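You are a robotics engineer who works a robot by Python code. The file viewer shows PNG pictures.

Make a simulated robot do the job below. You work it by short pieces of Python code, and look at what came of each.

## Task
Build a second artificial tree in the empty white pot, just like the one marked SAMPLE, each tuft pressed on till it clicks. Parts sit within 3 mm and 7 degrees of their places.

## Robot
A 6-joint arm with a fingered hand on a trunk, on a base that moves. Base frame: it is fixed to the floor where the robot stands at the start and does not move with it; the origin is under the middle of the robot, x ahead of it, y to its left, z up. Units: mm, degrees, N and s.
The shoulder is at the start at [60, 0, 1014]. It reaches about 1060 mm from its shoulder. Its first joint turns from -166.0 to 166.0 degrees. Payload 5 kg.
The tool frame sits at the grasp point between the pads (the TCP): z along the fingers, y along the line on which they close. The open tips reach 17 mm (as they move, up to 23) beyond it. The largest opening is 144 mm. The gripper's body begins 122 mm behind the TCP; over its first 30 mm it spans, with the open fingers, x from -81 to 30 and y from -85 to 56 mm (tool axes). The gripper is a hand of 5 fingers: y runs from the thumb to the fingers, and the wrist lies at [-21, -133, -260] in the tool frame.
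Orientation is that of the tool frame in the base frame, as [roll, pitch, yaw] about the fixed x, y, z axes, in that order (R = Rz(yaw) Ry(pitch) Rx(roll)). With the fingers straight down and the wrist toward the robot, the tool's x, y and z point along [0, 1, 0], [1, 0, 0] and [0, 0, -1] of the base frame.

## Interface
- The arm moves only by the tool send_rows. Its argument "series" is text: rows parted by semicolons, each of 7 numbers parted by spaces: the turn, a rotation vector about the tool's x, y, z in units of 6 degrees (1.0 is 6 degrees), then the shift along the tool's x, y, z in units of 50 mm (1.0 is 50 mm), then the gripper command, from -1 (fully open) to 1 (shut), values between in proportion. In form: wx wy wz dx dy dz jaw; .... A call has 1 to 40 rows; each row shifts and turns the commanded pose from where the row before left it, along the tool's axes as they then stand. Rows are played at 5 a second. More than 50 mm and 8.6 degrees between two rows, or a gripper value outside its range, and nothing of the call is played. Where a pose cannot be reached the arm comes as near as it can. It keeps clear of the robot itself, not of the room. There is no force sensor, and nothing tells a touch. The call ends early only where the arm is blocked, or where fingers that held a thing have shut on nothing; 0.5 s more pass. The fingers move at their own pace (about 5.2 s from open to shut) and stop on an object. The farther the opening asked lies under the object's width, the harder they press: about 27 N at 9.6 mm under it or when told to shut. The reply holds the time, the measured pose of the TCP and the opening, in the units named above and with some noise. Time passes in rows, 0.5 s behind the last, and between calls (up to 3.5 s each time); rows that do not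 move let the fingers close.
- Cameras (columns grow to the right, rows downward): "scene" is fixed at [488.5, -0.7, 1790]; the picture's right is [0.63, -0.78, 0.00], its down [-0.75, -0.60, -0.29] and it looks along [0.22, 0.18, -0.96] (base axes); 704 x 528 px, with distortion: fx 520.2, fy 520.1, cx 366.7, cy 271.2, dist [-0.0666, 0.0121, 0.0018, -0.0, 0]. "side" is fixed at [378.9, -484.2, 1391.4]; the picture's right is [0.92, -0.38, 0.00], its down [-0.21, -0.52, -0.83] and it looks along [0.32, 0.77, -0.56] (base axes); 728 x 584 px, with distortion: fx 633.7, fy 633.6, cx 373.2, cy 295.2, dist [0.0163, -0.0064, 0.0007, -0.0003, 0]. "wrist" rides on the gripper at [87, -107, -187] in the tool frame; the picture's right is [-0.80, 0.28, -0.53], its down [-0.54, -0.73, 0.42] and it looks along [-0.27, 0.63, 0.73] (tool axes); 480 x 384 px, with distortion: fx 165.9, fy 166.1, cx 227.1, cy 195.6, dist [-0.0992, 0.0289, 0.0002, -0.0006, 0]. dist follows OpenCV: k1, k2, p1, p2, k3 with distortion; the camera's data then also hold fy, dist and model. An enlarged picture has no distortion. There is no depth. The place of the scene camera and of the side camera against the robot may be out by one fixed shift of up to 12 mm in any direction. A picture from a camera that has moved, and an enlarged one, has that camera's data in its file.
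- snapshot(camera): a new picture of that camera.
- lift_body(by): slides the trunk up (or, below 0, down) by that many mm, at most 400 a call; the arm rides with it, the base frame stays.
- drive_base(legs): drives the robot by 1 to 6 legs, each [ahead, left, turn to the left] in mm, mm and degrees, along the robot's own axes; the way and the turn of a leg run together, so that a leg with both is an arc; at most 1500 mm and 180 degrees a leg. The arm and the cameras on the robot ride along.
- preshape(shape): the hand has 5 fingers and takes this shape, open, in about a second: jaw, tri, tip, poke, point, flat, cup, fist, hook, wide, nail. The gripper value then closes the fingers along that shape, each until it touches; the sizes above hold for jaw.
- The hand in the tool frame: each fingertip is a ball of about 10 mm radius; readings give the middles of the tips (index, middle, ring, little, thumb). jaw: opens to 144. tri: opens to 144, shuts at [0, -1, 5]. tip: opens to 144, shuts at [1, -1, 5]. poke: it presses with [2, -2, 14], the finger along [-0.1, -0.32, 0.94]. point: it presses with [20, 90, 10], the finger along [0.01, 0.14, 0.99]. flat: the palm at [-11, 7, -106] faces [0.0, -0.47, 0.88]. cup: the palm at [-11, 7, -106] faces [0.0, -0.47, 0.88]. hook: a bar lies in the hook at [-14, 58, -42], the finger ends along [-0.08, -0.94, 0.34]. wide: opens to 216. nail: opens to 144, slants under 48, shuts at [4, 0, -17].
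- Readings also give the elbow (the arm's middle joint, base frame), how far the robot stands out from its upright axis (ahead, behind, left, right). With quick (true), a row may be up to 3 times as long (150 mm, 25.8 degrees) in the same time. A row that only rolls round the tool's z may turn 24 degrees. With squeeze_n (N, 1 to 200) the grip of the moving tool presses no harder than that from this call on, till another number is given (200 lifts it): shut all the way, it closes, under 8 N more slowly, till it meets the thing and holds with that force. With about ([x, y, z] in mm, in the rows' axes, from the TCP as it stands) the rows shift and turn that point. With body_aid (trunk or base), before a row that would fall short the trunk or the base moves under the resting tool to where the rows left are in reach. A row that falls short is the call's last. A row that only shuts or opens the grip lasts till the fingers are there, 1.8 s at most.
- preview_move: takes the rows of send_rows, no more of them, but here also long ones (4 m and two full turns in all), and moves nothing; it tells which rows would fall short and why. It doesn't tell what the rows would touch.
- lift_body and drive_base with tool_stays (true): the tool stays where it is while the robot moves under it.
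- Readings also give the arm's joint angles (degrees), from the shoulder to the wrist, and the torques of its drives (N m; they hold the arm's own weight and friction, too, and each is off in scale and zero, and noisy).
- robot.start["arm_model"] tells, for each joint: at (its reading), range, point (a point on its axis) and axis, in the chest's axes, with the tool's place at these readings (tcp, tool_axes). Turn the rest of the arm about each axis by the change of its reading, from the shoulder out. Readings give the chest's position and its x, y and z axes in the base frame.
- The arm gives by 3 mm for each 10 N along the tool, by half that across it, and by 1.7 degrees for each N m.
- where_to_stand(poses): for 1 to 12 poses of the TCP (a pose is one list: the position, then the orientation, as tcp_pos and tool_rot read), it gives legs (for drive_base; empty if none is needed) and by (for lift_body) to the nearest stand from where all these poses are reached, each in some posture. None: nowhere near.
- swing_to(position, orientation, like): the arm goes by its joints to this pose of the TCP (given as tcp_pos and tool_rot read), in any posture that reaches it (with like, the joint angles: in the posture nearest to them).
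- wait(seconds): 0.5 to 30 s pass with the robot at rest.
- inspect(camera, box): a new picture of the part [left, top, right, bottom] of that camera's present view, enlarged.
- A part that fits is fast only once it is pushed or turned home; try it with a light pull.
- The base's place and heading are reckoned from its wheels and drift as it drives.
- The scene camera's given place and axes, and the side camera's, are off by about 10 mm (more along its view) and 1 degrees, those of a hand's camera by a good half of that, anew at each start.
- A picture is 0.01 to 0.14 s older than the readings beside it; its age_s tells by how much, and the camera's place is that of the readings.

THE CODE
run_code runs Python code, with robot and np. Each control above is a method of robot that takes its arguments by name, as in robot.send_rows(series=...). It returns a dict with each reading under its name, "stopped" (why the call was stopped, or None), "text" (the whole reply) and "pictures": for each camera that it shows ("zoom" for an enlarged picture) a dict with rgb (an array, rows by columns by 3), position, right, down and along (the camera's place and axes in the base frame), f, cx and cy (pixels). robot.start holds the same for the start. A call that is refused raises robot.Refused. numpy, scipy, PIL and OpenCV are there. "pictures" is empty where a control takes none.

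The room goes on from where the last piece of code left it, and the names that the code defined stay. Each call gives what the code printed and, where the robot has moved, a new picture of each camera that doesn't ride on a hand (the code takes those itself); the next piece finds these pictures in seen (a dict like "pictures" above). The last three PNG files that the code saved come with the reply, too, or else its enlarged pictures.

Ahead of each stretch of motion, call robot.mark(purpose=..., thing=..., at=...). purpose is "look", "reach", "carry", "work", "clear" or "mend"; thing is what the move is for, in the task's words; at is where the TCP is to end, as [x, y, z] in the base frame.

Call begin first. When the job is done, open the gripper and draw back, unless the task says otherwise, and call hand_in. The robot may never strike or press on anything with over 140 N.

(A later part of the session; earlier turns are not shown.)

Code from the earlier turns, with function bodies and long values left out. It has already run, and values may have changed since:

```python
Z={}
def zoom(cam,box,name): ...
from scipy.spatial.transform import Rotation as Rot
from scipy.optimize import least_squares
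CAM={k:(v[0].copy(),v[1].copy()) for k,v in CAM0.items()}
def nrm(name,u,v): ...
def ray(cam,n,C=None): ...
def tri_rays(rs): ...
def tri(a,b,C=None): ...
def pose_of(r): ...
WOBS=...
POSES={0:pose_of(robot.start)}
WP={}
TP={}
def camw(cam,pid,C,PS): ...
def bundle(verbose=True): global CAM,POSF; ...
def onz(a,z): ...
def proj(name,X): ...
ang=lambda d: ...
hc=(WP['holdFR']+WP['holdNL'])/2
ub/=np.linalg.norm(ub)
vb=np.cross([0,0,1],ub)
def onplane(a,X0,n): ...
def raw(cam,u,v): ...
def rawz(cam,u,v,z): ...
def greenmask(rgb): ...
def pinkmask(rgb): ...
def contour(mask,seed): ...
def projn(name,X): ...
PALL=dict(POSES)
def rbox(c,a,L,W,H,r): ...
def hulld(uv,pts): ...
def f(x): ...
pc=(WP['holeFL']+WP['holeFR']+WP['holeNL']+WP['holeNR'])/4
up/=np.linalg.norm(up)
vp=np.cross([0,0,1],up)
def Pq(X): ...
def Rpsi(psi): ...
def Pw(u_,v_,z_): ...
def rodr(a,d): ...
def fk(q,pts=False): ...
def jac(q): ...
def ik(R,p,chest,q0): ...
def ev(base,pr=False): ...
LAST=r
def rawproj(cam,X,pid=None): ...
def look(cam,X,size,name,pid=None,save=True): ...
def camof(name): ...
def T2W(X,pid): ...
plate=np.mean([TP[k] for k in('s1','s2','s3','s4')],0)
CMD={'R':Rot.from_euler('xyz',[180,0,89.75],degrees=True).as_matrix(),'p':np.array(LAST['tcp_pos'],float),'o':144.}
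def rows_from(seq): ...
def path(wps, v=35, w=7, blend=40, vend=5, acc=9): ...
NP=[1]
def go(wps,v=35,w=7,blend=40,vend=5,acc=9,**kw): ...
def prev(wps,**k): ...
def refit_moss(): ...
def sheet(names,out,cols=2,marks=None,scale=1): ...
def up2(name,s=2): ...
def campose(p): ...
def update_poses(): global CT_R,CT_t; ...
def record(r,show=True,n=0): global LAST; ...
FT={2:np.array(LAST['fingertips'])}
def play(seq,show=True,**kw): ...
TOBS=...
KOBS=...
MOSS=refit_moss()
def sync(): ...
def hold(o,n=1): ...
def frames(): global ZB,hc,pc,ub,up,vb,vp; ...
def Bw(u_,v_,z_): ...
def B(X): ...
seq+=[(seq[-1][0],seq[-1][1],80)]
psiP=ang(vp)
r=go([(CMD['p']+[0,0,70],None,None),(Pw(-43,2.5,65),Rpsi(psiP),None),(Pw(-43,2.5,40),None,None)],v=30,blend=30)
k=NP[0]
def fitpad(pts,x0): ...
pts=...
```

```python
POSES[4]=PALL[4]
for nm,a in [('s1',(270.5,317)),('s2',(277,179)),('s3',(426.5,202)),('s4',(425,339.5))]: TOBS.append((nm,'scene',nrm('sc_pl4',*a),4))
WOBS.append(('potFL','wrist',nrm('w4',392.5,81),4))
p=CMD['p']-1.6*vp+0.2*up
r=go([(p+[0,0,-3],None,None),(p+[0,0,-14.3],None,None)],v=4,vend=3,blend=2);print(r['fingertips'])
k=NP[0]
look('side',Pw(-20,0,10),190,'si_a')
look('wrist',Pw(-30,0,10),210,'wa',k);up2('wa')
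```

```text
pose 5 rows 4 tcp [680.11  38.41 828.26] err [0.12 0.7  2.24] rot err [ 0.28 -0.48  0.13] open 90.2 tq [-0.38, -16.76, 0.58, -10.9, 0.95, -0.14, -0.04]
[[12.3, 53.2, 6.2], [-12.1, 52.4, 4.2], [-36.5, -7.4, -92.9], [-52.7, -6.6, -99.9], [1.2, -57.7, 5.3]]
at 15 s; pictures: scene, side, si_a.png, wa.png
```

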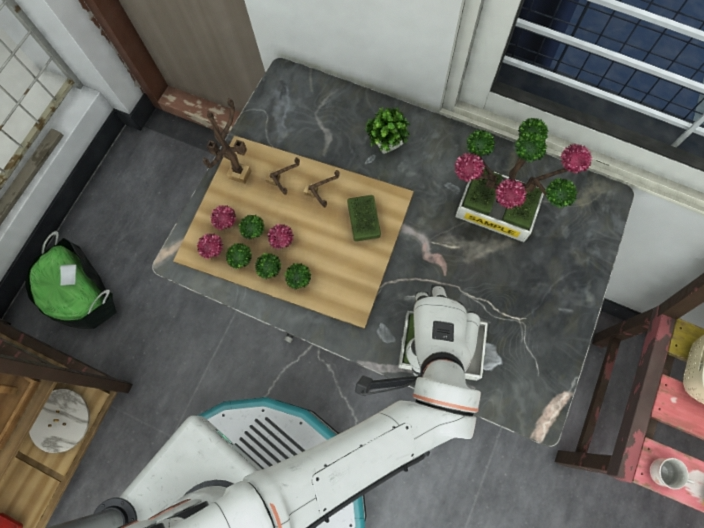

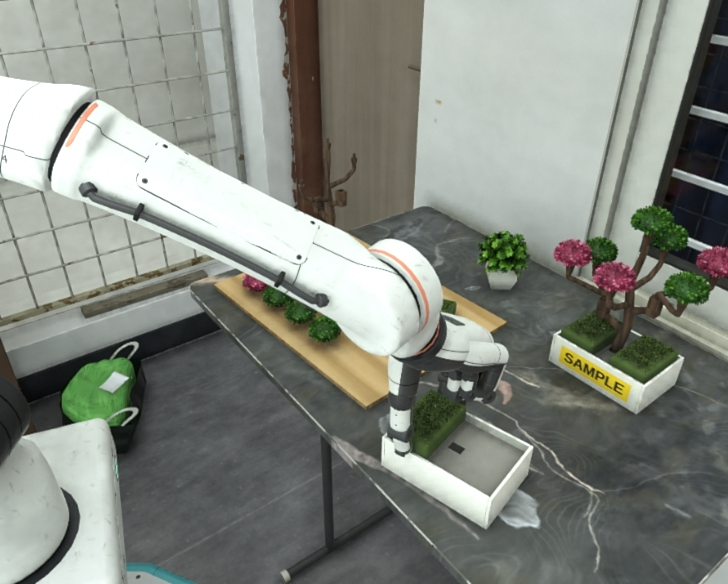

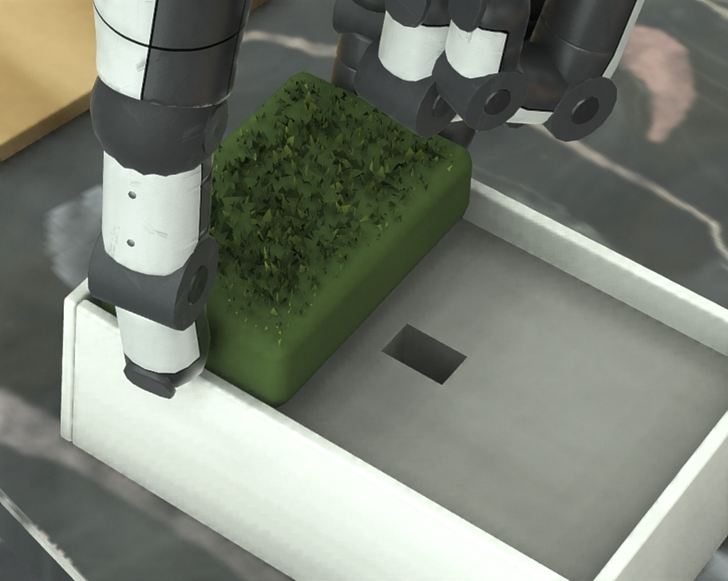

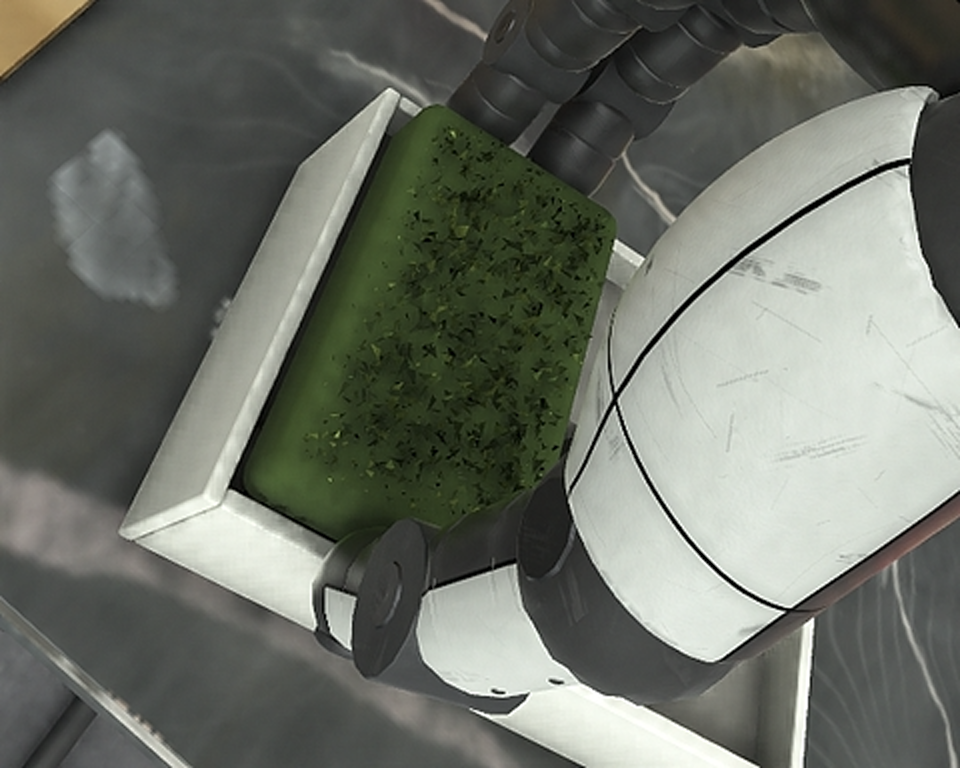

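```python
robot.mark(purpose='clear',thing='moss pad',at=list(CMD['p']+[0,0,40]))
seq=[(CMD['R'],CMD['p']+[0,0,1.0],96),(CMD['R'],CMD['p']+[0,0,1.0],108)]
play(seq)
update_poses();bundle(False);frames();MOSS=refit_moss();print(MOSS)
robot.mark(purpose='reach',thing='second moss pad',at=[MOSS[3],MOSS[4],ZB+25])
g=np.array([MOSS[3],MOSS[4],ZB+25])+1.0*Rpsi(MOSS[5])[:,1]
seq=path([(CMD['p']+[0,0,45],None,110),(g+[0,0,70],Rpsi(MOSS[5]),None),(g,None,None)],v=32,blend=35,vend=4)
seq+=[(seq[-1][0],seq[-1][1],80)]
r=play(seq,squeeze_n=10);print(r['fingertips'])
k=NP[0]
look('scene',Pw(0,0,10),200,'sc_a')
look('wrist',T2W([0,0,10],k),170,'wa',k);up2('wa')
```

```text
pose 6 rows 2 tcp [680.57  38.47 825.58] err [ 0.58  0.77 -1.44] rot err [0.18 0.04 0.17] open 110.6 tq [-1.06, -20.26, 0.25, -13.32, 1.79, 0.27, 0.0]
cam in tool [  86.84 -106.56 -185.65] [0.7  0.69 0.87]
[670.79 227.71  16.43 817.41 291.83  47.93  93.89  57.69  24.8    5.91]
pose 7 rows 17 tcp [816.99 292.42 791.87] err [-1.1  -0.16 -0.46] rot err [ 0.03 -0.   -0.04] open 90.3 tq [-1.33, -29.14, 0.01, -13.92, 1.6, -0.21, -0.05]
[[11.4, 53.1, 6.5], [-13.5, 53.5, 6.0], [-35.1, -9.9, -84.6], [-50.9, -10.1, -93.5], [-0.2, -57.2, 5.3]]
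at 21 s; pictures: scene, side, sc_a.png, wa.png
```

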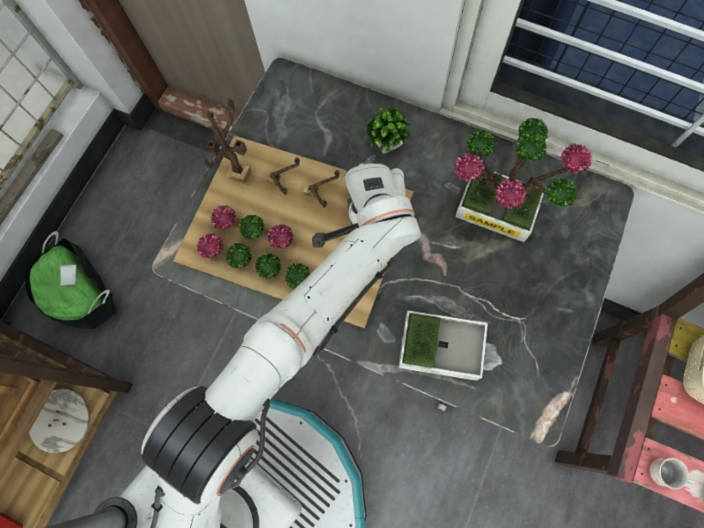

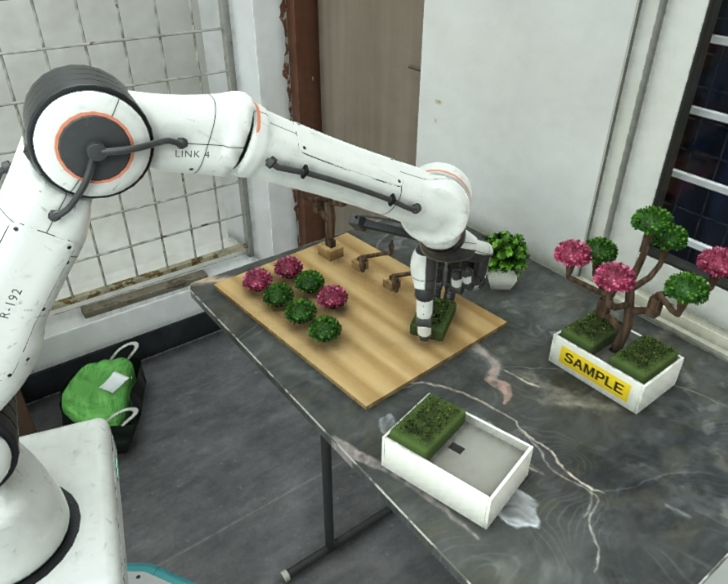

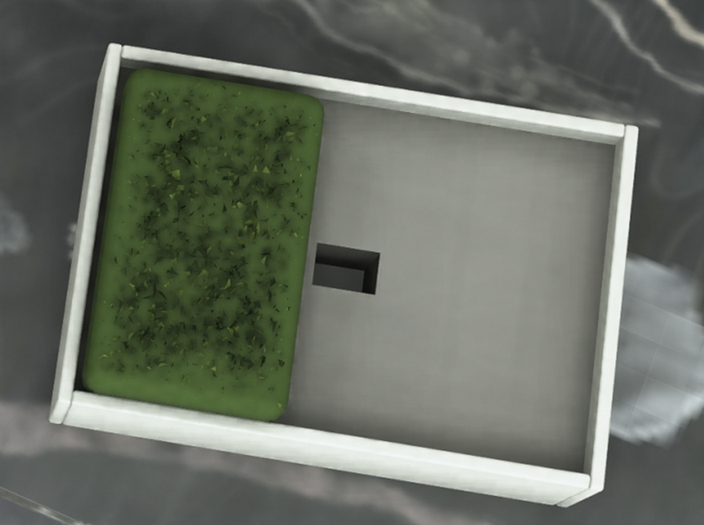

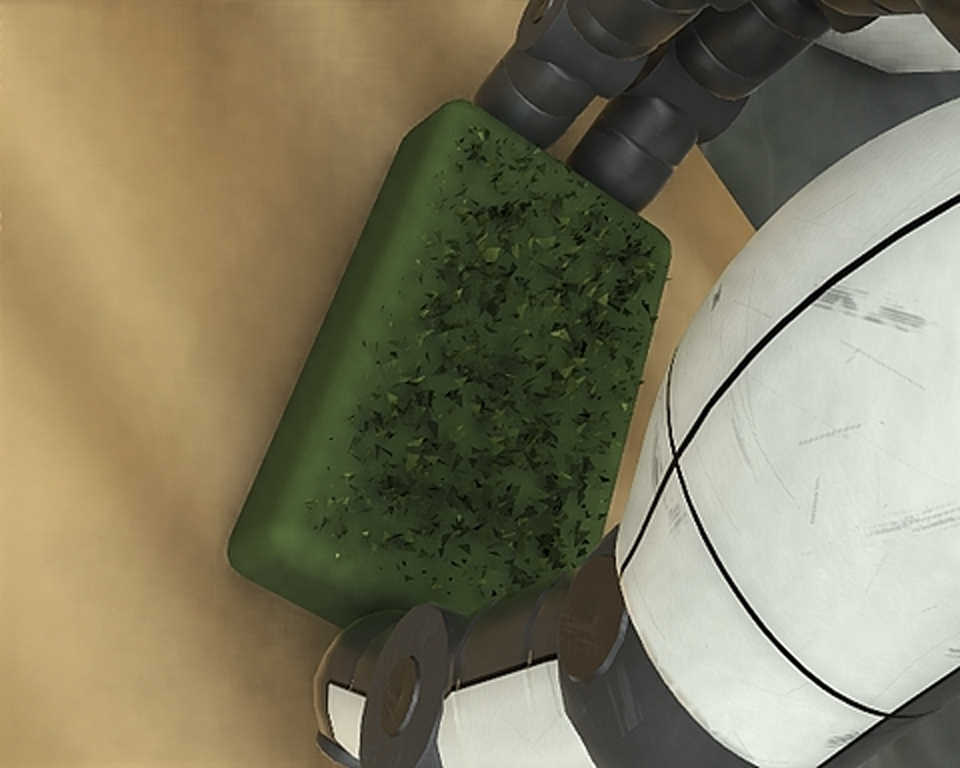

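```python
look('side',Pw(-20,0,10),190,'si_a',save=False)
fitpad({'si_a':contour(greenmask(Z['si_a']['rgb']),(300,230))[0][::4],'sc_a':contour(greenmask(Z['sc_a']['rgb']),(200,250))[0][::4]},[-43,0,0])
look('scene',T2W(plate,7),110,'sc_pl7',save=False);print(projn('sc_pl7',[T2W(TP[s_],7) for s_ in TP]))
look('wrist',Bw(150,12,30),220,'w7a',7,save=False);look('wrist',Bw(0,0,130),300,'w7b',7,save=False)
robot.mark(purpose='carry',thing='second moss pad',at=list(Pw(43,0,27)))
psiP=ang(vp)
r=go([(CMD['p']+[0,0,70],None,None),(Pw(43,1,78),Rpsi(psiP),None),(Pw(43,1,40),None,None)],v=32,blend=30);print(r['fingertips'])
k=NP[0]
look('side',Pw(20,0,10),190,'si_a')
look('wrist',Pw(30,0,10),210,'wa',k);up2('wa')
sheet(['sc_pl7','w7a','w7b'],'sheet',2)
```

```text
pad [-43.42  -1.35  -0.54  -0.36   1.64  -0.04] med res 0.4865605064517098
[[291.54 325.27]
 [266.27 225.34]
 [416.45 203.2 ]
 [445.2  299.95]]
pose 8 rows 17 tcp [721.57 -35.72 836.21] err [-0.75  0.55 -3.89] rot err [ 0.33  0.17 -0.02] open 90.1 tq [-1.86, -24.65, 0.39, -14.04, 2.14, 0.31, -0.09]
[[11.4, 53.1, 6.5], [-13.5, 53.5, 6.0], [-36.1, -7.0, -92.4], [-52.9, -7.4, -99.6], [-0.2, -57.2, 5.3]]
at 25 s; pictures: scene, side, si_a.png, wa.png, sheet.png
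```

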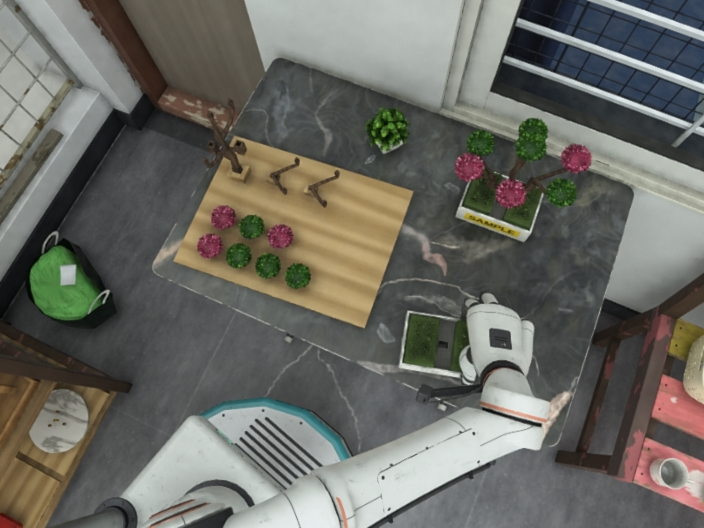

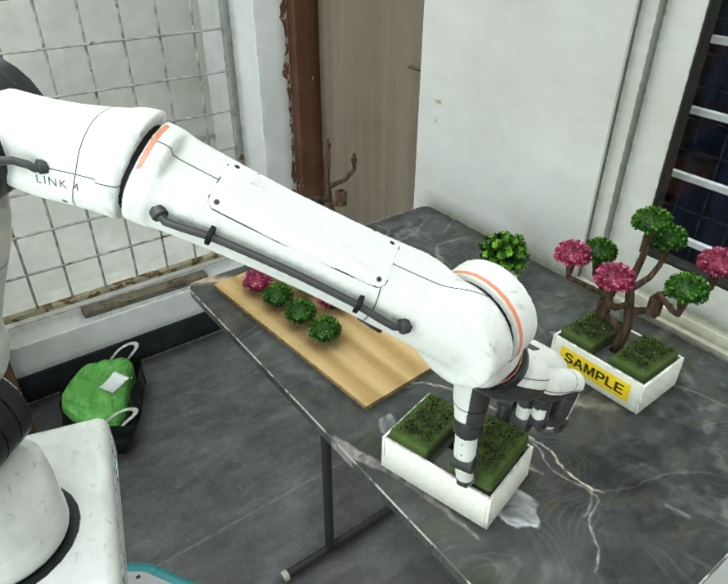

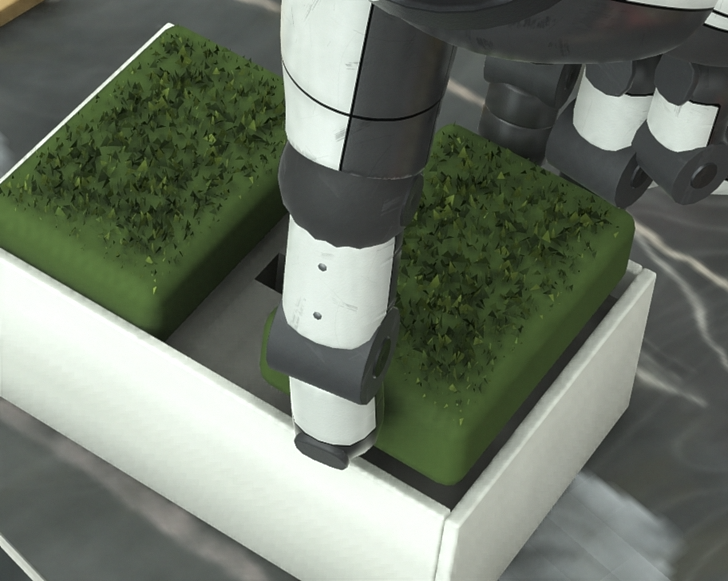

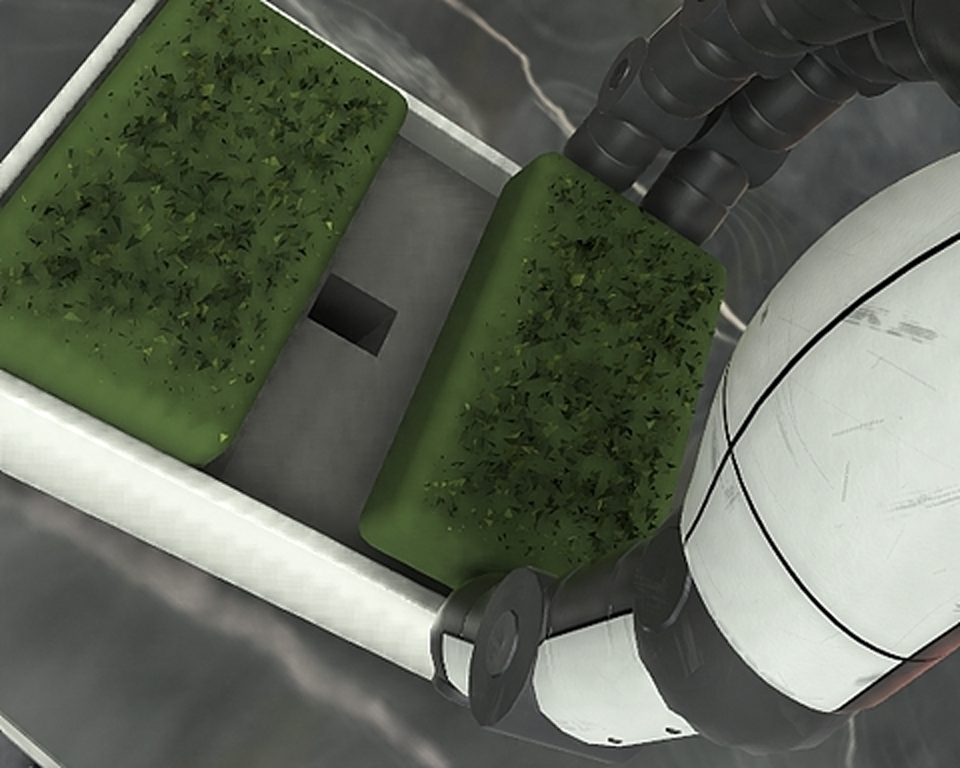

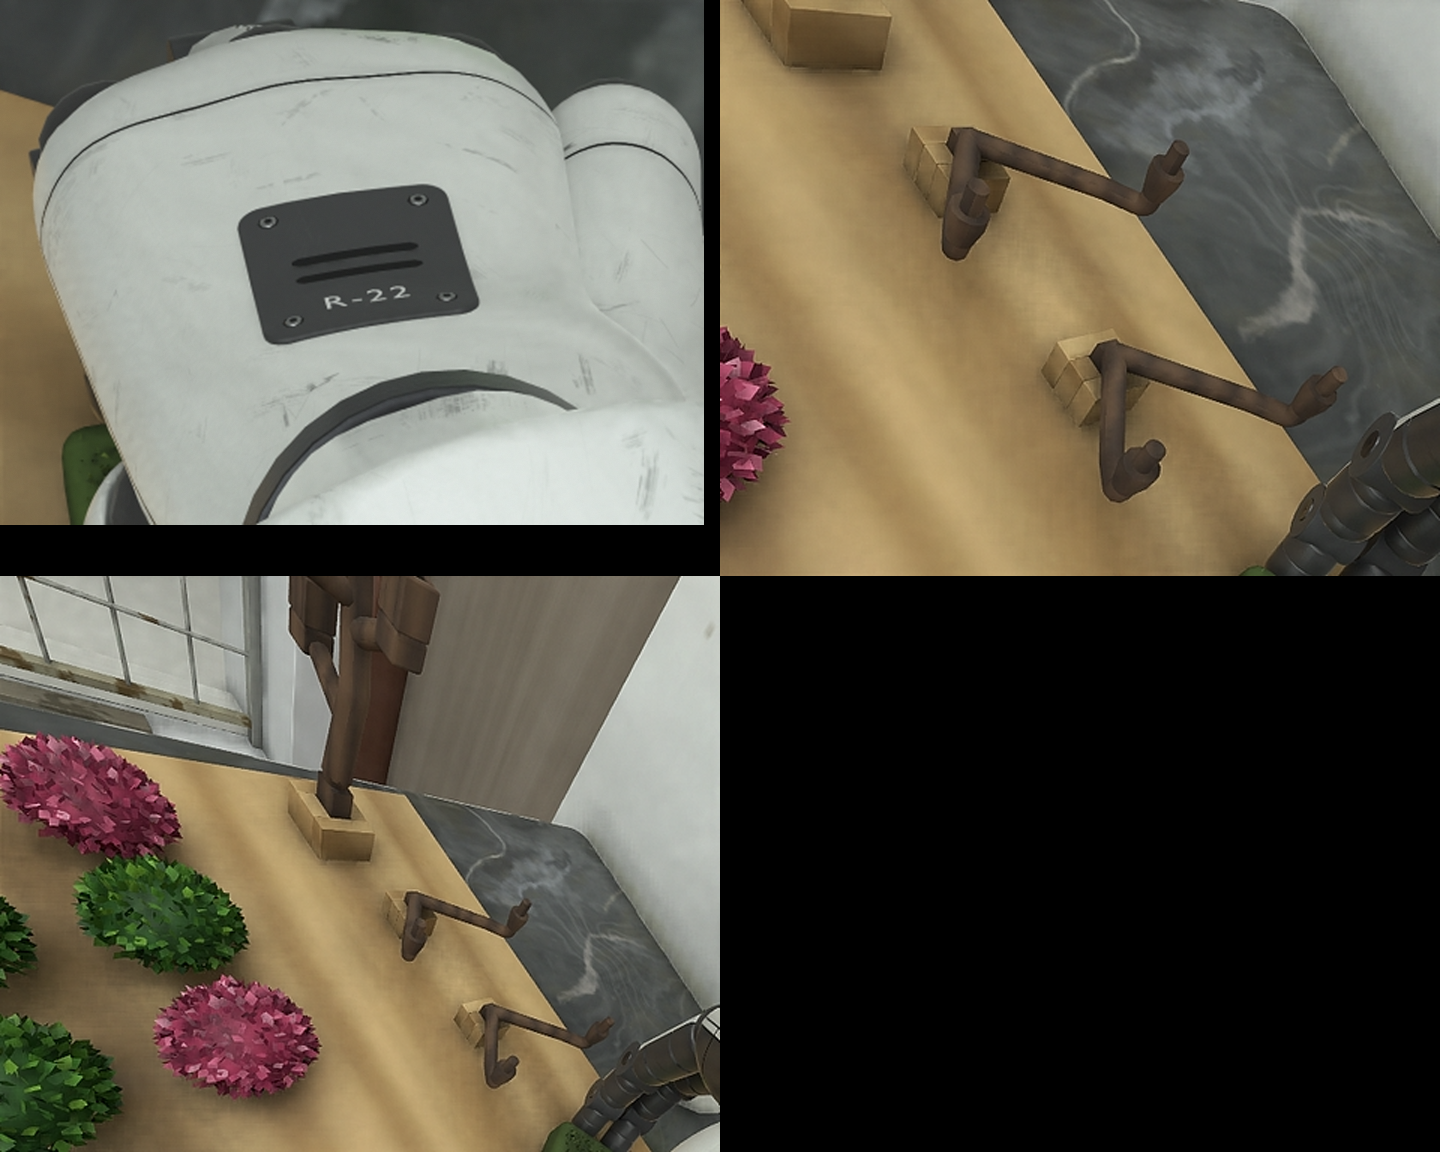

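```python
def now():
    c=campose(robot.snapshot(camera='wrist')['pictures']['wrist']);R=c[0]@CT_R.T;return R,c[1]-R@CT_t
print(now()[1],PALL[8][1],CMD['p'],LAST['text'])
POSES[7]=PALL[7];POSES[8]=PALL[8]
for nm,a in [('s1',(293.5,321.5)),('s2',(268,222)),('s3',(418.5,199.5)),('s4',(447.5,296.5))]: TOBS.append((nm,'scene',nrm('sc_pl7',*a),7))
def s15(x,y): return ((x+.5)/1.5-.5,(y+.5)/1.5-.5)
for kk,p in [('b1far',(1180-720,148)),('b1near',(978-720,187)),('b2far',(1339-720,374)),('b2near',(1155.5-720,449))]: WOBS.append((kk,'wrist',nrm('w7a',*s15(*p)),7));print(projn('w7a',WP[kk]),s15(*p))
Z['w8']=Z['wa']
for kk,p in [('holeFR',(398,311)),('holeNR',(377.5,358)),('holeFL',(331,272))]: WOBS.append((kk,'wrist',nrm('w8',*p),8));print(projn('w8',WP[kk]),p)
s=bundle();frames()
for k in POSES: print(k,POSF[k][1]-POSES[k][1],np.degrees(Rot.from_matrix(POSF[k][0]@POSES[k][0].T).as_rotvec()))
pts={'si_a':contour(greenmask(Z['si_a']['rgb']),(480,300))[0][::4],'wa':contour(greenmask(Z['wa']['rgb']),(560,380))[0][::5]}
pts['si_a']=pts['si_a'][pts['si_a'][:,0]>435]
x=fitpad(pts,[43,0,12])
```

```text
[721.57 -35.72 836.21] [721.57 -35.72 836.21] [722.32 -36.27 840.1 ] time: 25.1
tcp_pos: [721.7, -37.2, 836.6]
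tool_rot: [-179.7, -0.3, 119.3]
opening: 90.1
shape: tri
fingertips: [[11.4, 53.1, 6.5], [-13.5, 53.5, 6.0], [-36.1, -7.0, -92.4], [-52.9, -7.4, -99.6], [-0.2, -57.2, 5.3]]
joint angles: [29.0, 15.3, 0.0, 99.5, 24.6, 60.6, -96.9]
joint torques: [-1.86, -24.65, 0.39, -14.04, 2.14, 0.31, -0.09]
elbow: [277.2, 67.9, 1236.3]
joints allow a turn about the tool's z of: [40.0, -70.0]
trunk travel left (down, up): [-313.0, 277.0]
robot x, y, heading: [99.4, 132.2, -0.2]
stands out: [718.0, 319.0, 319.0, 319.0]
chest position: [104.1, 133.1, 904.9]
chest axes: [[1.0, -0.0037, -0.001], [0.0037, 1.0, 0.0002], [0.001, -0.0002, 1.0]]
[[307.81  97.71]] (306.5, 98.5)
[[173.4  123.97]] (171.83333333333334, 124.5)
[[413.42 248.55]] (412.5, 249.16666666666666)
[[291.38 299.63]] (290.1666666666667, 299.1666666666667)
[[405.23 316.78]] (398, 311)
[[384.8  362.96]] (377.5, 358)
[[337.9  277.63]] (331, 272)
cost 49.34448572723569 n 183
[[ 0.56  0.03 -0.07  1.61 13.37  9.73]
 [ 0.33 -0.94  0.19  2.82  8.47  6.26]
 [-0.32 -0.32  0.07  5.94 -5.72 -9.38]]
[[0.08 0.08 0.06 1.46 1.39 0.98]
 [0.06 0.06 0.06 1.31 1.05 1.14]
 [0.12 0.11 0.1  0.69 0.62 0.71]]
 big ('b2far', 'wrist', 1, array([ 0.8 , -0.07]))
 big ('brdNL', 'wrist', 1, array([ 0.6 , -0.96]))
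 big ('K', 'side', 0, array([-2.12, -0.62]))
 big ('K', 'side', 0, array([ 1.27, -0.11]))
 big ('K', 'scene', 0, array([ 0.04, -1.  ]))
 big ('K', 'side', 1, array([-0.86, -0.42]))
 big ('K', 'wrist', 1, array([-0.74, -0.51]))
 big ('K', 'wrist', 1, array([-0.85,  0.42]))
holeFL [700.95  12.58 800.07] [0.59 0.51 0.65]
tipTop [ 731.25  575.37 1009.25] [0.52 0.6  0.66]
0 [0.15 0.35 0.86] [-0.08  0.02 -0.01]
1 [ 0.23 -0.64 -0.59] [ 0.01 -0.06 -0.04]
2 [-0.6   0.39 -0.49] [ 0.12 -0.04  0.01]
4 [-0.04  0.36 -0.08] [-0.1   0.02  0.  ]
7 [0.04 0.18 0.2 ] [0.04 0.03 0.02]
8 [ 0.21 -0.67  0.08] [-0.02 -0.01  0.01]
pad [43.31 -0.55 11.51  2.83  0.19  0.31] med res 1.4573119768851583
at 25 s; pictures: none, as the robot has not moved
```

```python
r=robot.preview_move(series='0 0 0 0 0 0 -0.11');print(r.keys())
def cmdpose(n=12):
    rng=np.random.default_rng(0);F=np.array(LAST['fingertips']);A=[];Bq=[]
    for i in range(n):
        d=rng.uniform(-1,1,3)*[40,40,10]+[0,0,-12]
        r=robot.preview_move(series='0 0 0 %.5f %.5f %.5f %.4f'%(*(d/50),1-CMD['o']/72))
        key=[k for k in r if k.startswith('fingertips')][0];A+=list(F+d);Bq+=r[key]
    A=np.array(A);Bq=np.array(Bq,float);R=Rot.align_vectors(Bq-Bq.mean(0),A-A.mean(0))[0].as_matrix();t=Bq.mean(0)-R@A.mean(0)
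    return R,t,np.std(A@R.T+t-Bq)
R,t,e=cmdpose();print(t,e,'CMD',CMD['p'],'true',PALL[8][1],np.degrees(Rot.from_matrix(R@CMD['R'].T).as_rotvec()))
```

```text
dict_keys(['stopped', 'text', 'every row is in reach', 'fingertips at the last pose, as now bent (base frame)', 'pictures'])
[721.8  -34.62 838.04] 0.4389152866856584 CMD [722.32 -36.27 840.1 ] true [721.57 -35.72 836.21] [0.45 0.1  0.3 ]
at 25 s; pictures: scene, side
```

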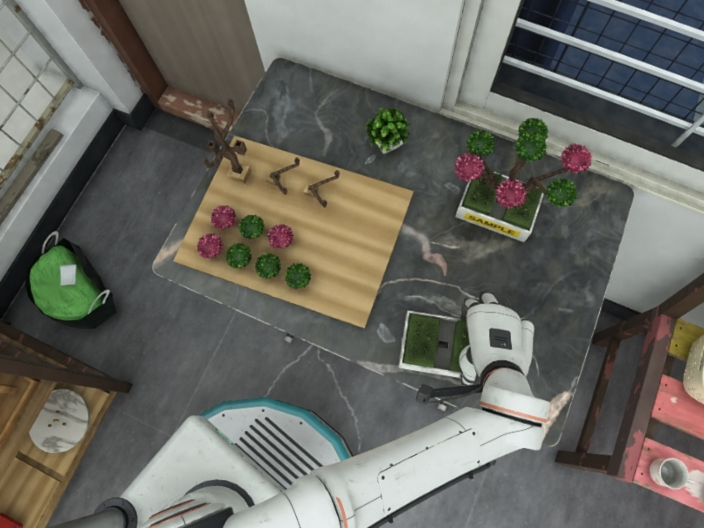

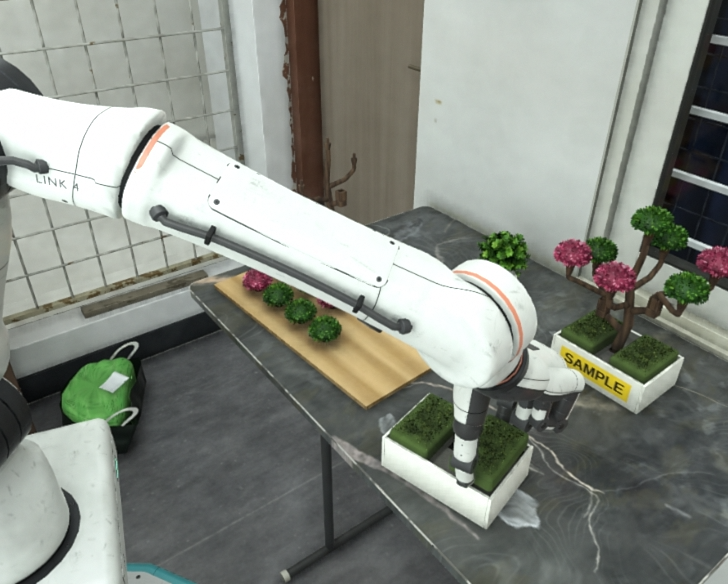

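```python
def cmdpose(n=24):
    rng=np.random.default_rng(0);F=np.array(LAST['fingertips']);A=[];Bq=[]
    for i in range(n):
        d=rng.uniform(-1,1,3)*[130,100,70]+[0,0,-50]
        r=robot.preview_move(series='0 0 0 %.5f %.5f %.5f %.4f'%(*(d/50),1-CMD['o']/72))
        if 'every row is in reach' not in r: continue
        key=[k for k in r if k.startswith('fingertips')][0];A+=list(F+d);Bq+=r[key]
    A=np.array(A);Bq=np.array(Bq,float);R=Rot.align_vectors(Bq-Bq.mean(0),A-A.mean(0))[0].as_matrix();t=Bq.mean(0)-R@A.mean(0)
    return R,t,np.std(A@R.T+t-Bq)
R,t,e=cmdpose();print(t,e,np.degrees(Rot.from_matrix(R@CMD['R'].T).as_rotvec()))
CMD['R']=R;CMD['p']=t
p=CMD['p']+0.6*vp-0.2*up
r=go([(p+[0,0,-7],None,None)],v=4,vend=3);print(r['fingertips'])
robot.mark(purpose='clear',thing='second moss pad',at=list(CMD['p']+[0,0,40]))
play(hold(108))
k=NP[0]
look('side',Pw(20,0,10),190,'si_a')
look('wrist',Pw(30,0,10),210,'wa',k);up2('wa')
```

```text
[721.92 -34.66 837.96] 0.49220767365308576 [ 0.31 -0.05  0.15]
pose 9 rows 2 tcp [722.01 -35.67 829.7 ] err [-0.34 -1.48 -1.26] rot err [-0.1   0.16 -0.02] open 90.2 tq [-1.26, -24.83, 0.51, -13.91, 2.04, 0.42, -0.04]
[[11.4, 53.1, 6.5], [-13.5, 53.5, 6.0], [-36.1, -7.0, -92.4], [-52.9, -7.4, -99.6], [-0.2, -57.2, 5.3]]
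pose 10 rows 1 tcp [722.09 -35.7  829.96] err [-0.26 -1.5  -1.  ] rot err [-0.09  0.13 -0.04] open 109.6 tq [-1.32, -24.39, 0.48, -13.49, 1.96, 0.42, -0.04]
at 27 s; pictures: scene, side, si_a.png, wa.png
```

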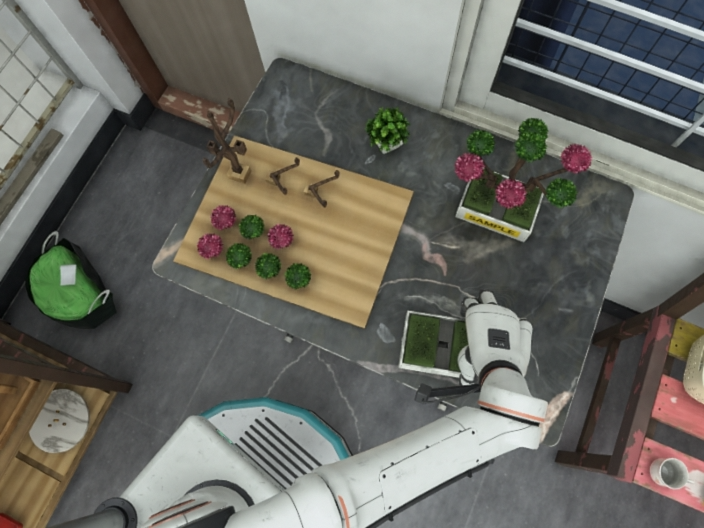

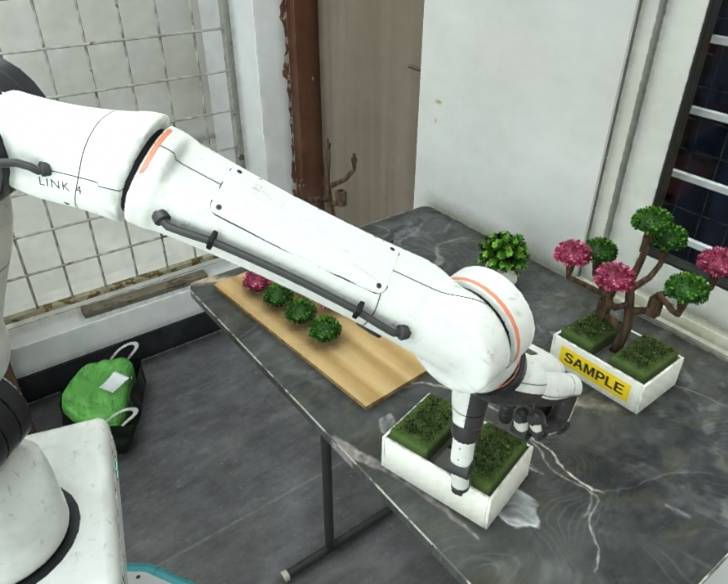

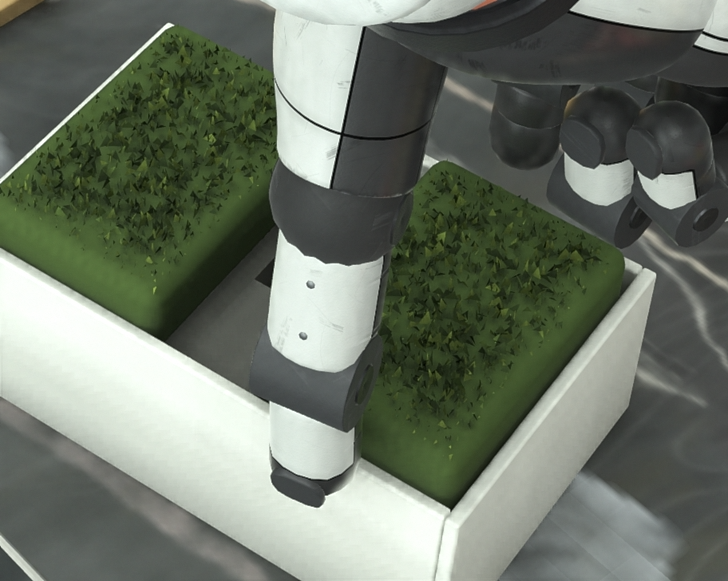

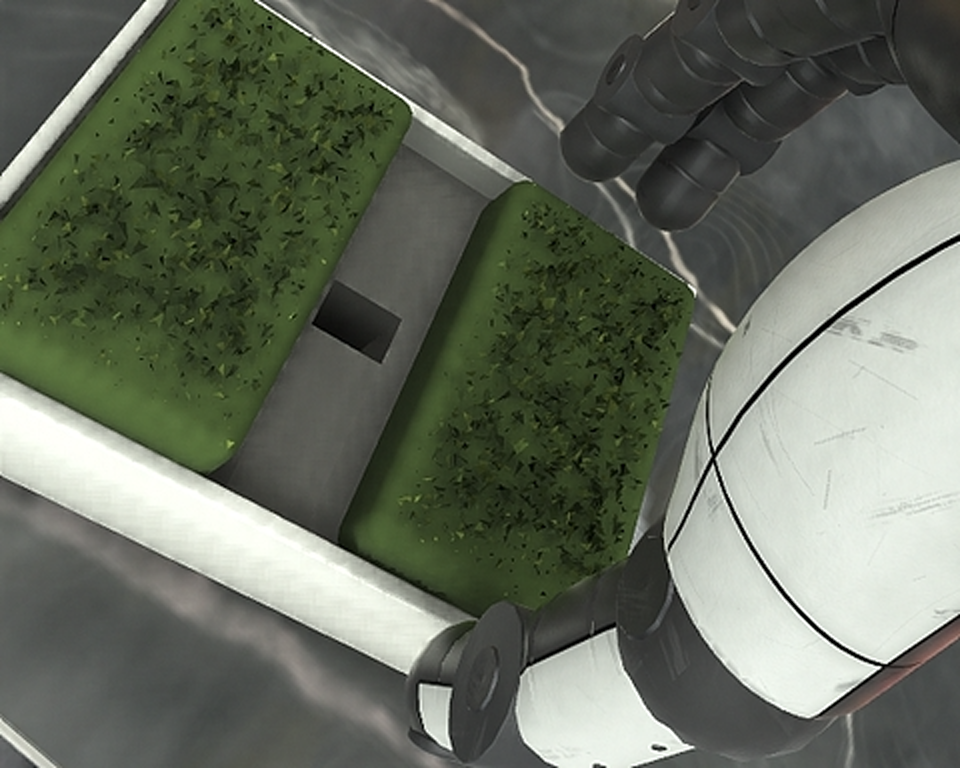

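```python
tt=WP['tipTop'].copy();gT=np.array([tt[0],tt[1],ZB+219])
robot.mark(purpose='reach',thing='trunk',at=list(gT))
go([(CMD['p']+[0,0,45],None,None),([715,60,920],Rpsi(33),None)],v=32,vend=10)
r=robot.preshape(shape='tip');record(r);print(r['fingertips'],r['time'])
R,t,e=cmdpose();print(t-CMD['p'],e,np.degrees(Rot.from_matrix(R@CMD['R'].T).as_rotvec()))
if np.linalg.norm(t-CMD['p'])>0.6: CMD['R']=R;CMD['p']=t
RT=Rpsi(45)
r=go([(gT+[0,0,52]-35*RT[:,0],RT,34),(gT+[0,0,22]-0.5*RT[:,0],None,None)],v=30,blend=25,vend=4);print(r['fingertips'],r['joint angles'])
k=NP[0]
look('scene',Pw(0,0,10),200,'sc_a')
look('side',T2W([0,0,0],k),200,'si_b')
look('wrist',T2W([0,0,20],k),130,'wa',k);up2('wa')
```

```text
pose 11 rows 7 tcp [716.34  61.26 918.97] err [ 1.34  1.26 -1.03] rot err [-0.27 -0.39  0.  ] open 110.0 tq [-1.0, -20.83, 0.37, -14.49, 1.98, 0.06, -0.11]
pose 12 rows 0 tcp [716.2   60.25 919.16] err [ 1.2   0.25 -0.84] rot err [-0.08 -0.33 -0.12] open 130.5 tq [-1.28, -21.01, 0.4, -14.46, 1.89, -0.05, -0.04]
[[0.0, 80.5, 4.1], [-12.9, -5.2, -63.5], [-34.7, -10.2, -79.4], [-50.9, -12.0, -87.3], [0.0, -83.0, 2.8]] 30.2
[ 0.71 -0.21  0.23] 0.8324118868462991 [-0.09 -0.1  -0.09]
pose 13 rows 21 tcp [ 733.33  575.23 1007.28] err [ 1.73  0.21 -1.1 ] rot err [-0.06 -0.14 -0.05] open 31.8 tq [-0.62, -30.37, 0.51, -15.09, 0.66, -1.71, -0.1]
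[[-0.4, 26.8, 6.1], [-12.0, -4.6, -66.5], [-34.6, -10.2, -77.4], [-51.9, -13.4, -88.6], [-0.9, -27.9, 3.7]] [-34.3, 25.1, 0.0, 61.9, -10.4, 66.4, -31.2]
at 35 s; pictures: scene, side, sc_a.png, si_b.png, wa.png
```

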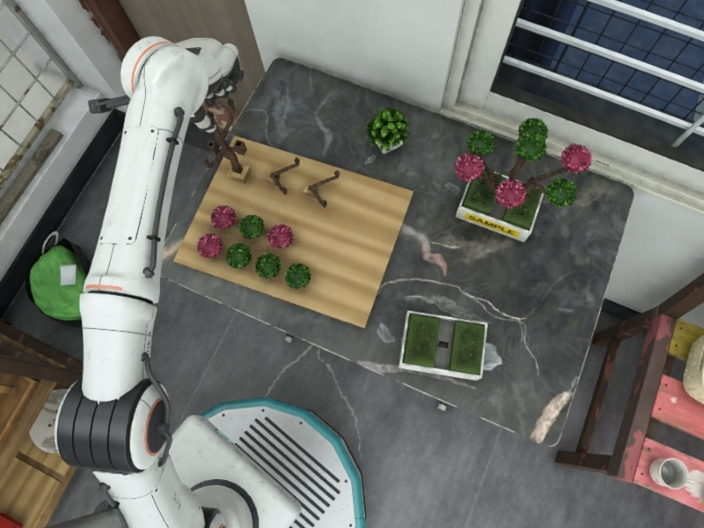

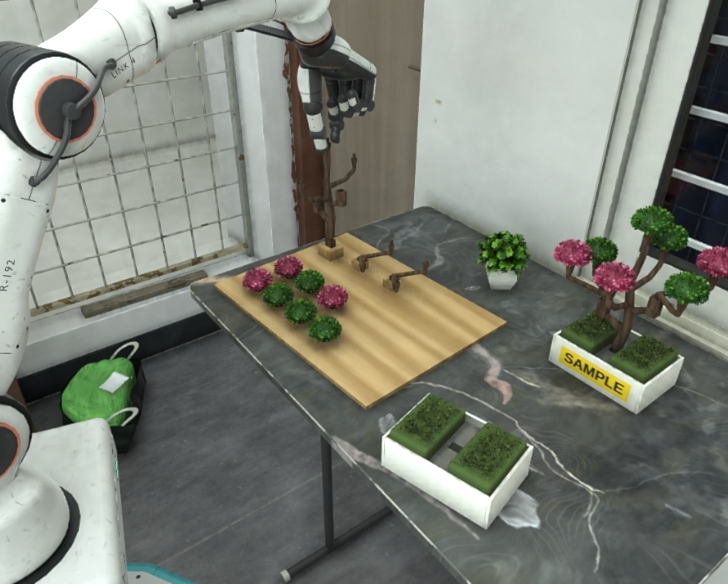

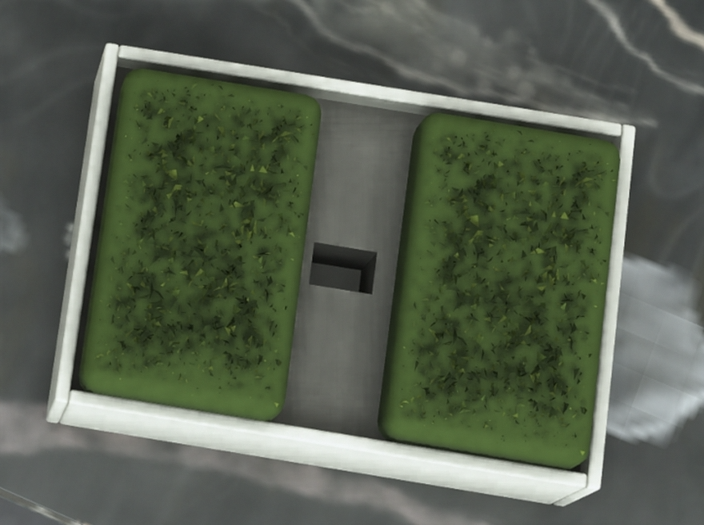

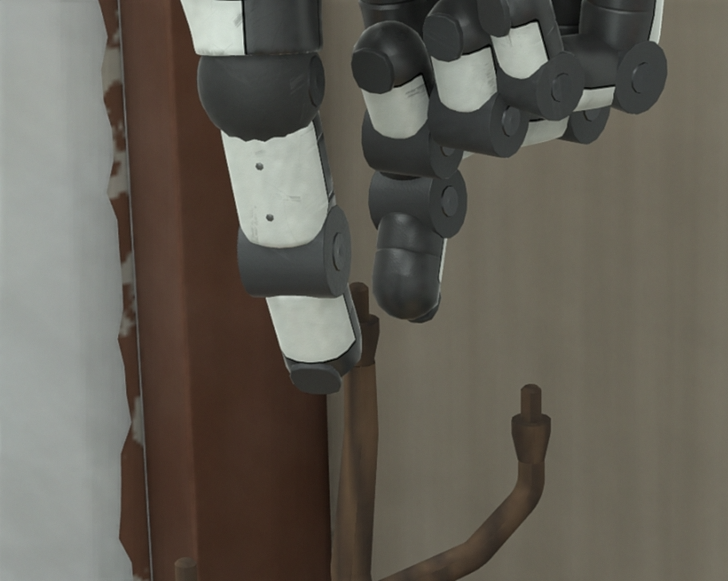

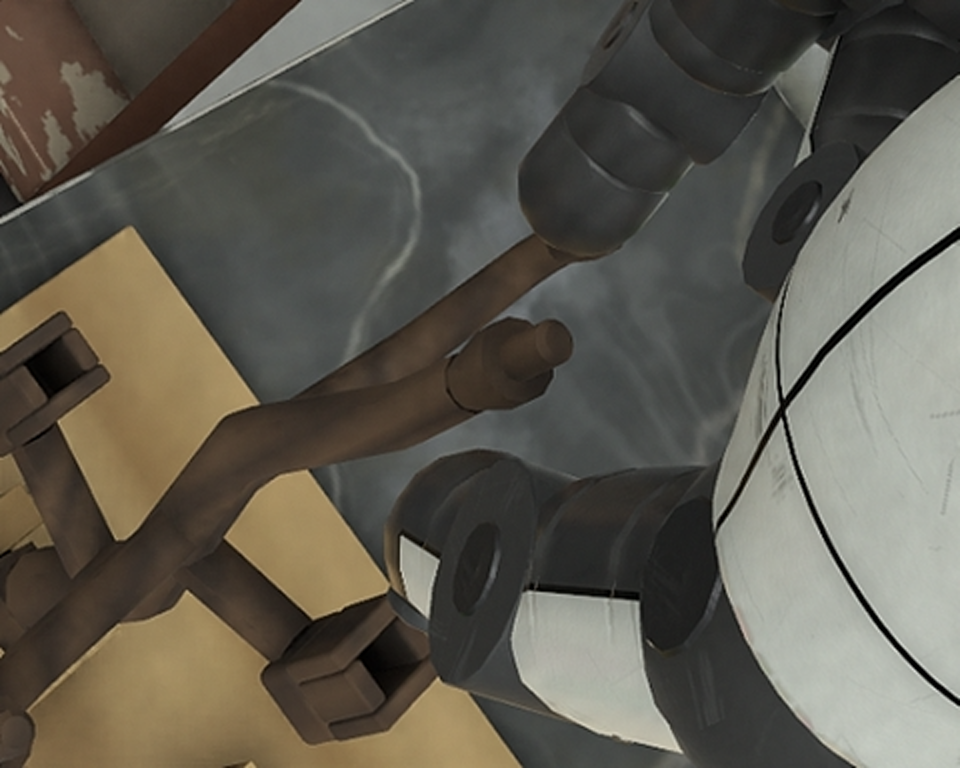

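```python
k=13;Z['w13']=Z['wa']
print(projn('wa',WP['tipTop']),projn('wa',[T2W(f,k) for f in FT[k][[0,4]]]),projn('wa',WP['brdFL']),projn('wa',WP['sockR']))
print(projn('si_b',WP['tipTop']),projn('si_b',[T2W(f,k) for f in FT[k][[0,4]]]))
def rayn(name,u,v):
    p=Z[name];R,t=camw(camof(name),p.get('pid'),CAM,PALL);d=R@np.r_[nrm(name,u,v),1];return t,d/np.linalg.norm(d)
def trin(*obs): return tri_rays([rayn(*o) for o in obs])
def W2T(X,k): return (np.array(X)-PALL[k][1])@PALL[k][0]
X,e=trin(('wa',555,340),('si_b',357,287));print('pin',W2T(X,k),e,W2T(WP['tipTop'],k))
X,e=trin(('wa',583,192),('si_b',406.5,287));print('index',W2T(X,k),e)
look('side',Pw(0,0,10),200,'si_a',save=False)
fitpad({'si_a':contour(greenmask(Z['si_a']['rgb']),projn('si_a',Pw(43,0,20))[0])[0][::4],'sc_a':contour(greenmask(Z['sc_a']['rgb']),(500,290))[0][::4]},[43,0,0])
for kk in['potFL','potFR','holeFL','holeNR']: print(kk,projn('sc_a',WP[kk]))
```

```text
[[553.76 335.52]] [[588.72 188.12]
 [485.1  542.24]] [[128.39 225.03]] [[389.33 654.31]]
[[356.8  286.07]] [[408.28 283.84]
 [322.29 338.31]]
pin [ 1.23 -1.87 -1.95] 0.08999623980117566 [ 1.57 -1.37 -1.97]
index [-0.1  26.23  6.88] 0.004276075598494727
pad [43.5  -1.41  0.83 -1.96  0.03 -0.51] med res 0.5958940743192365
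potFL [[107.46  43.79]]
potFR [[634.48 126.96]]
holeFL [[314.02 242.24]]
holeNR [[371.92 294.24]]
at 35 s; pictures: 176_zoom.png
```

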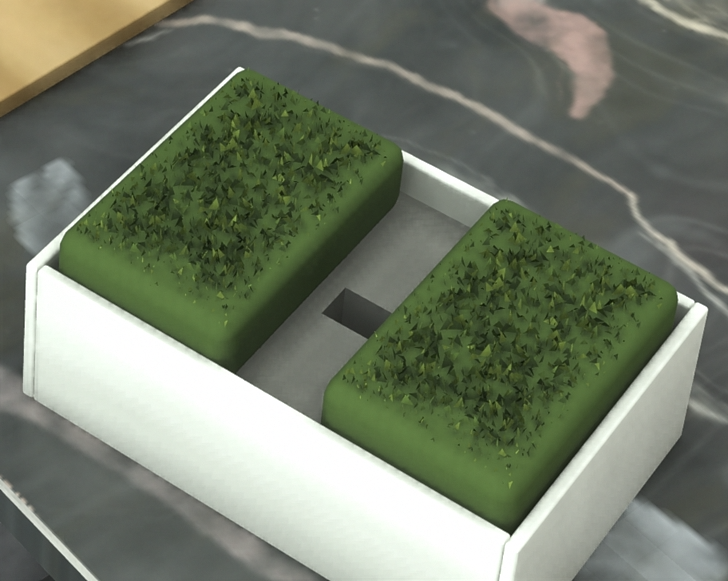

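```python
POSES[13]=PALL[13]
WOBS+=[('tipTop','wrist',nrm('w13',555,340),13),('brdFL','wrist',nrm('w13',131,226),13)]
KOBS+=[(FT[13][0],'wrist',nrm('w13',583,192),13,.7),(FT[13][0],'side',nrm('si_b',406.5,287),13,.7)]
p=CMD['p']+CMD['R']@[1.1,-0.7,21]
seq=path([(p,None,22)],v=8,vend=3)
seq+=[(seq[-1][0],seq[-1][1],0)]
r=play(seq,squeeze_n=15);print(r['fingertips'])
k=NP[0]
look('side',Bw(0,0,125),330,'si_b')
look('scene',Bw(0,0,125),260,'sc_b')
look('wrist',T2W([0,0,70],k),240,'wa',k);up2('wa')
for n in('si_b','sc_b','wa'): print(n,projn(n,[WP[q] for q in('tipTop','tipFront','tipBack','sockR')]))
```

```text
pose 14 rows 4 tcp [732.6  575.73 984.99] err [ 2.27  0.43 -2.39] rot err [-0.02 -0.02  0.06] open 14.4 tq [-1.33, -30.34, 0.42, -15.38, 0.64, -1.79, 0.01]
[[1.7, 13.8, 4.2], [-11.6, -2.6, -82.9], [-35.5, -6.0, -93.2], [-53.5, -8.7, -100.0], [-0.1, -13.4, 3.7]]
si_b [[357.17  40.82]
 [247.89 216.45]
 [467.54 105.44]
 [413.53 259.85]]
sc_b [[263.67  88.48]
 [246.3  334.84]
 [371.18  20.9 ]
 [424.53 256.77]]
wa [[695.84 268.19]
 [344.47 524.65]
 [728.71 189.32]
 [576.93 478.29]]
at 39 s; pictures: scene, side, si_b.png, sc_b.png, wa.png
```

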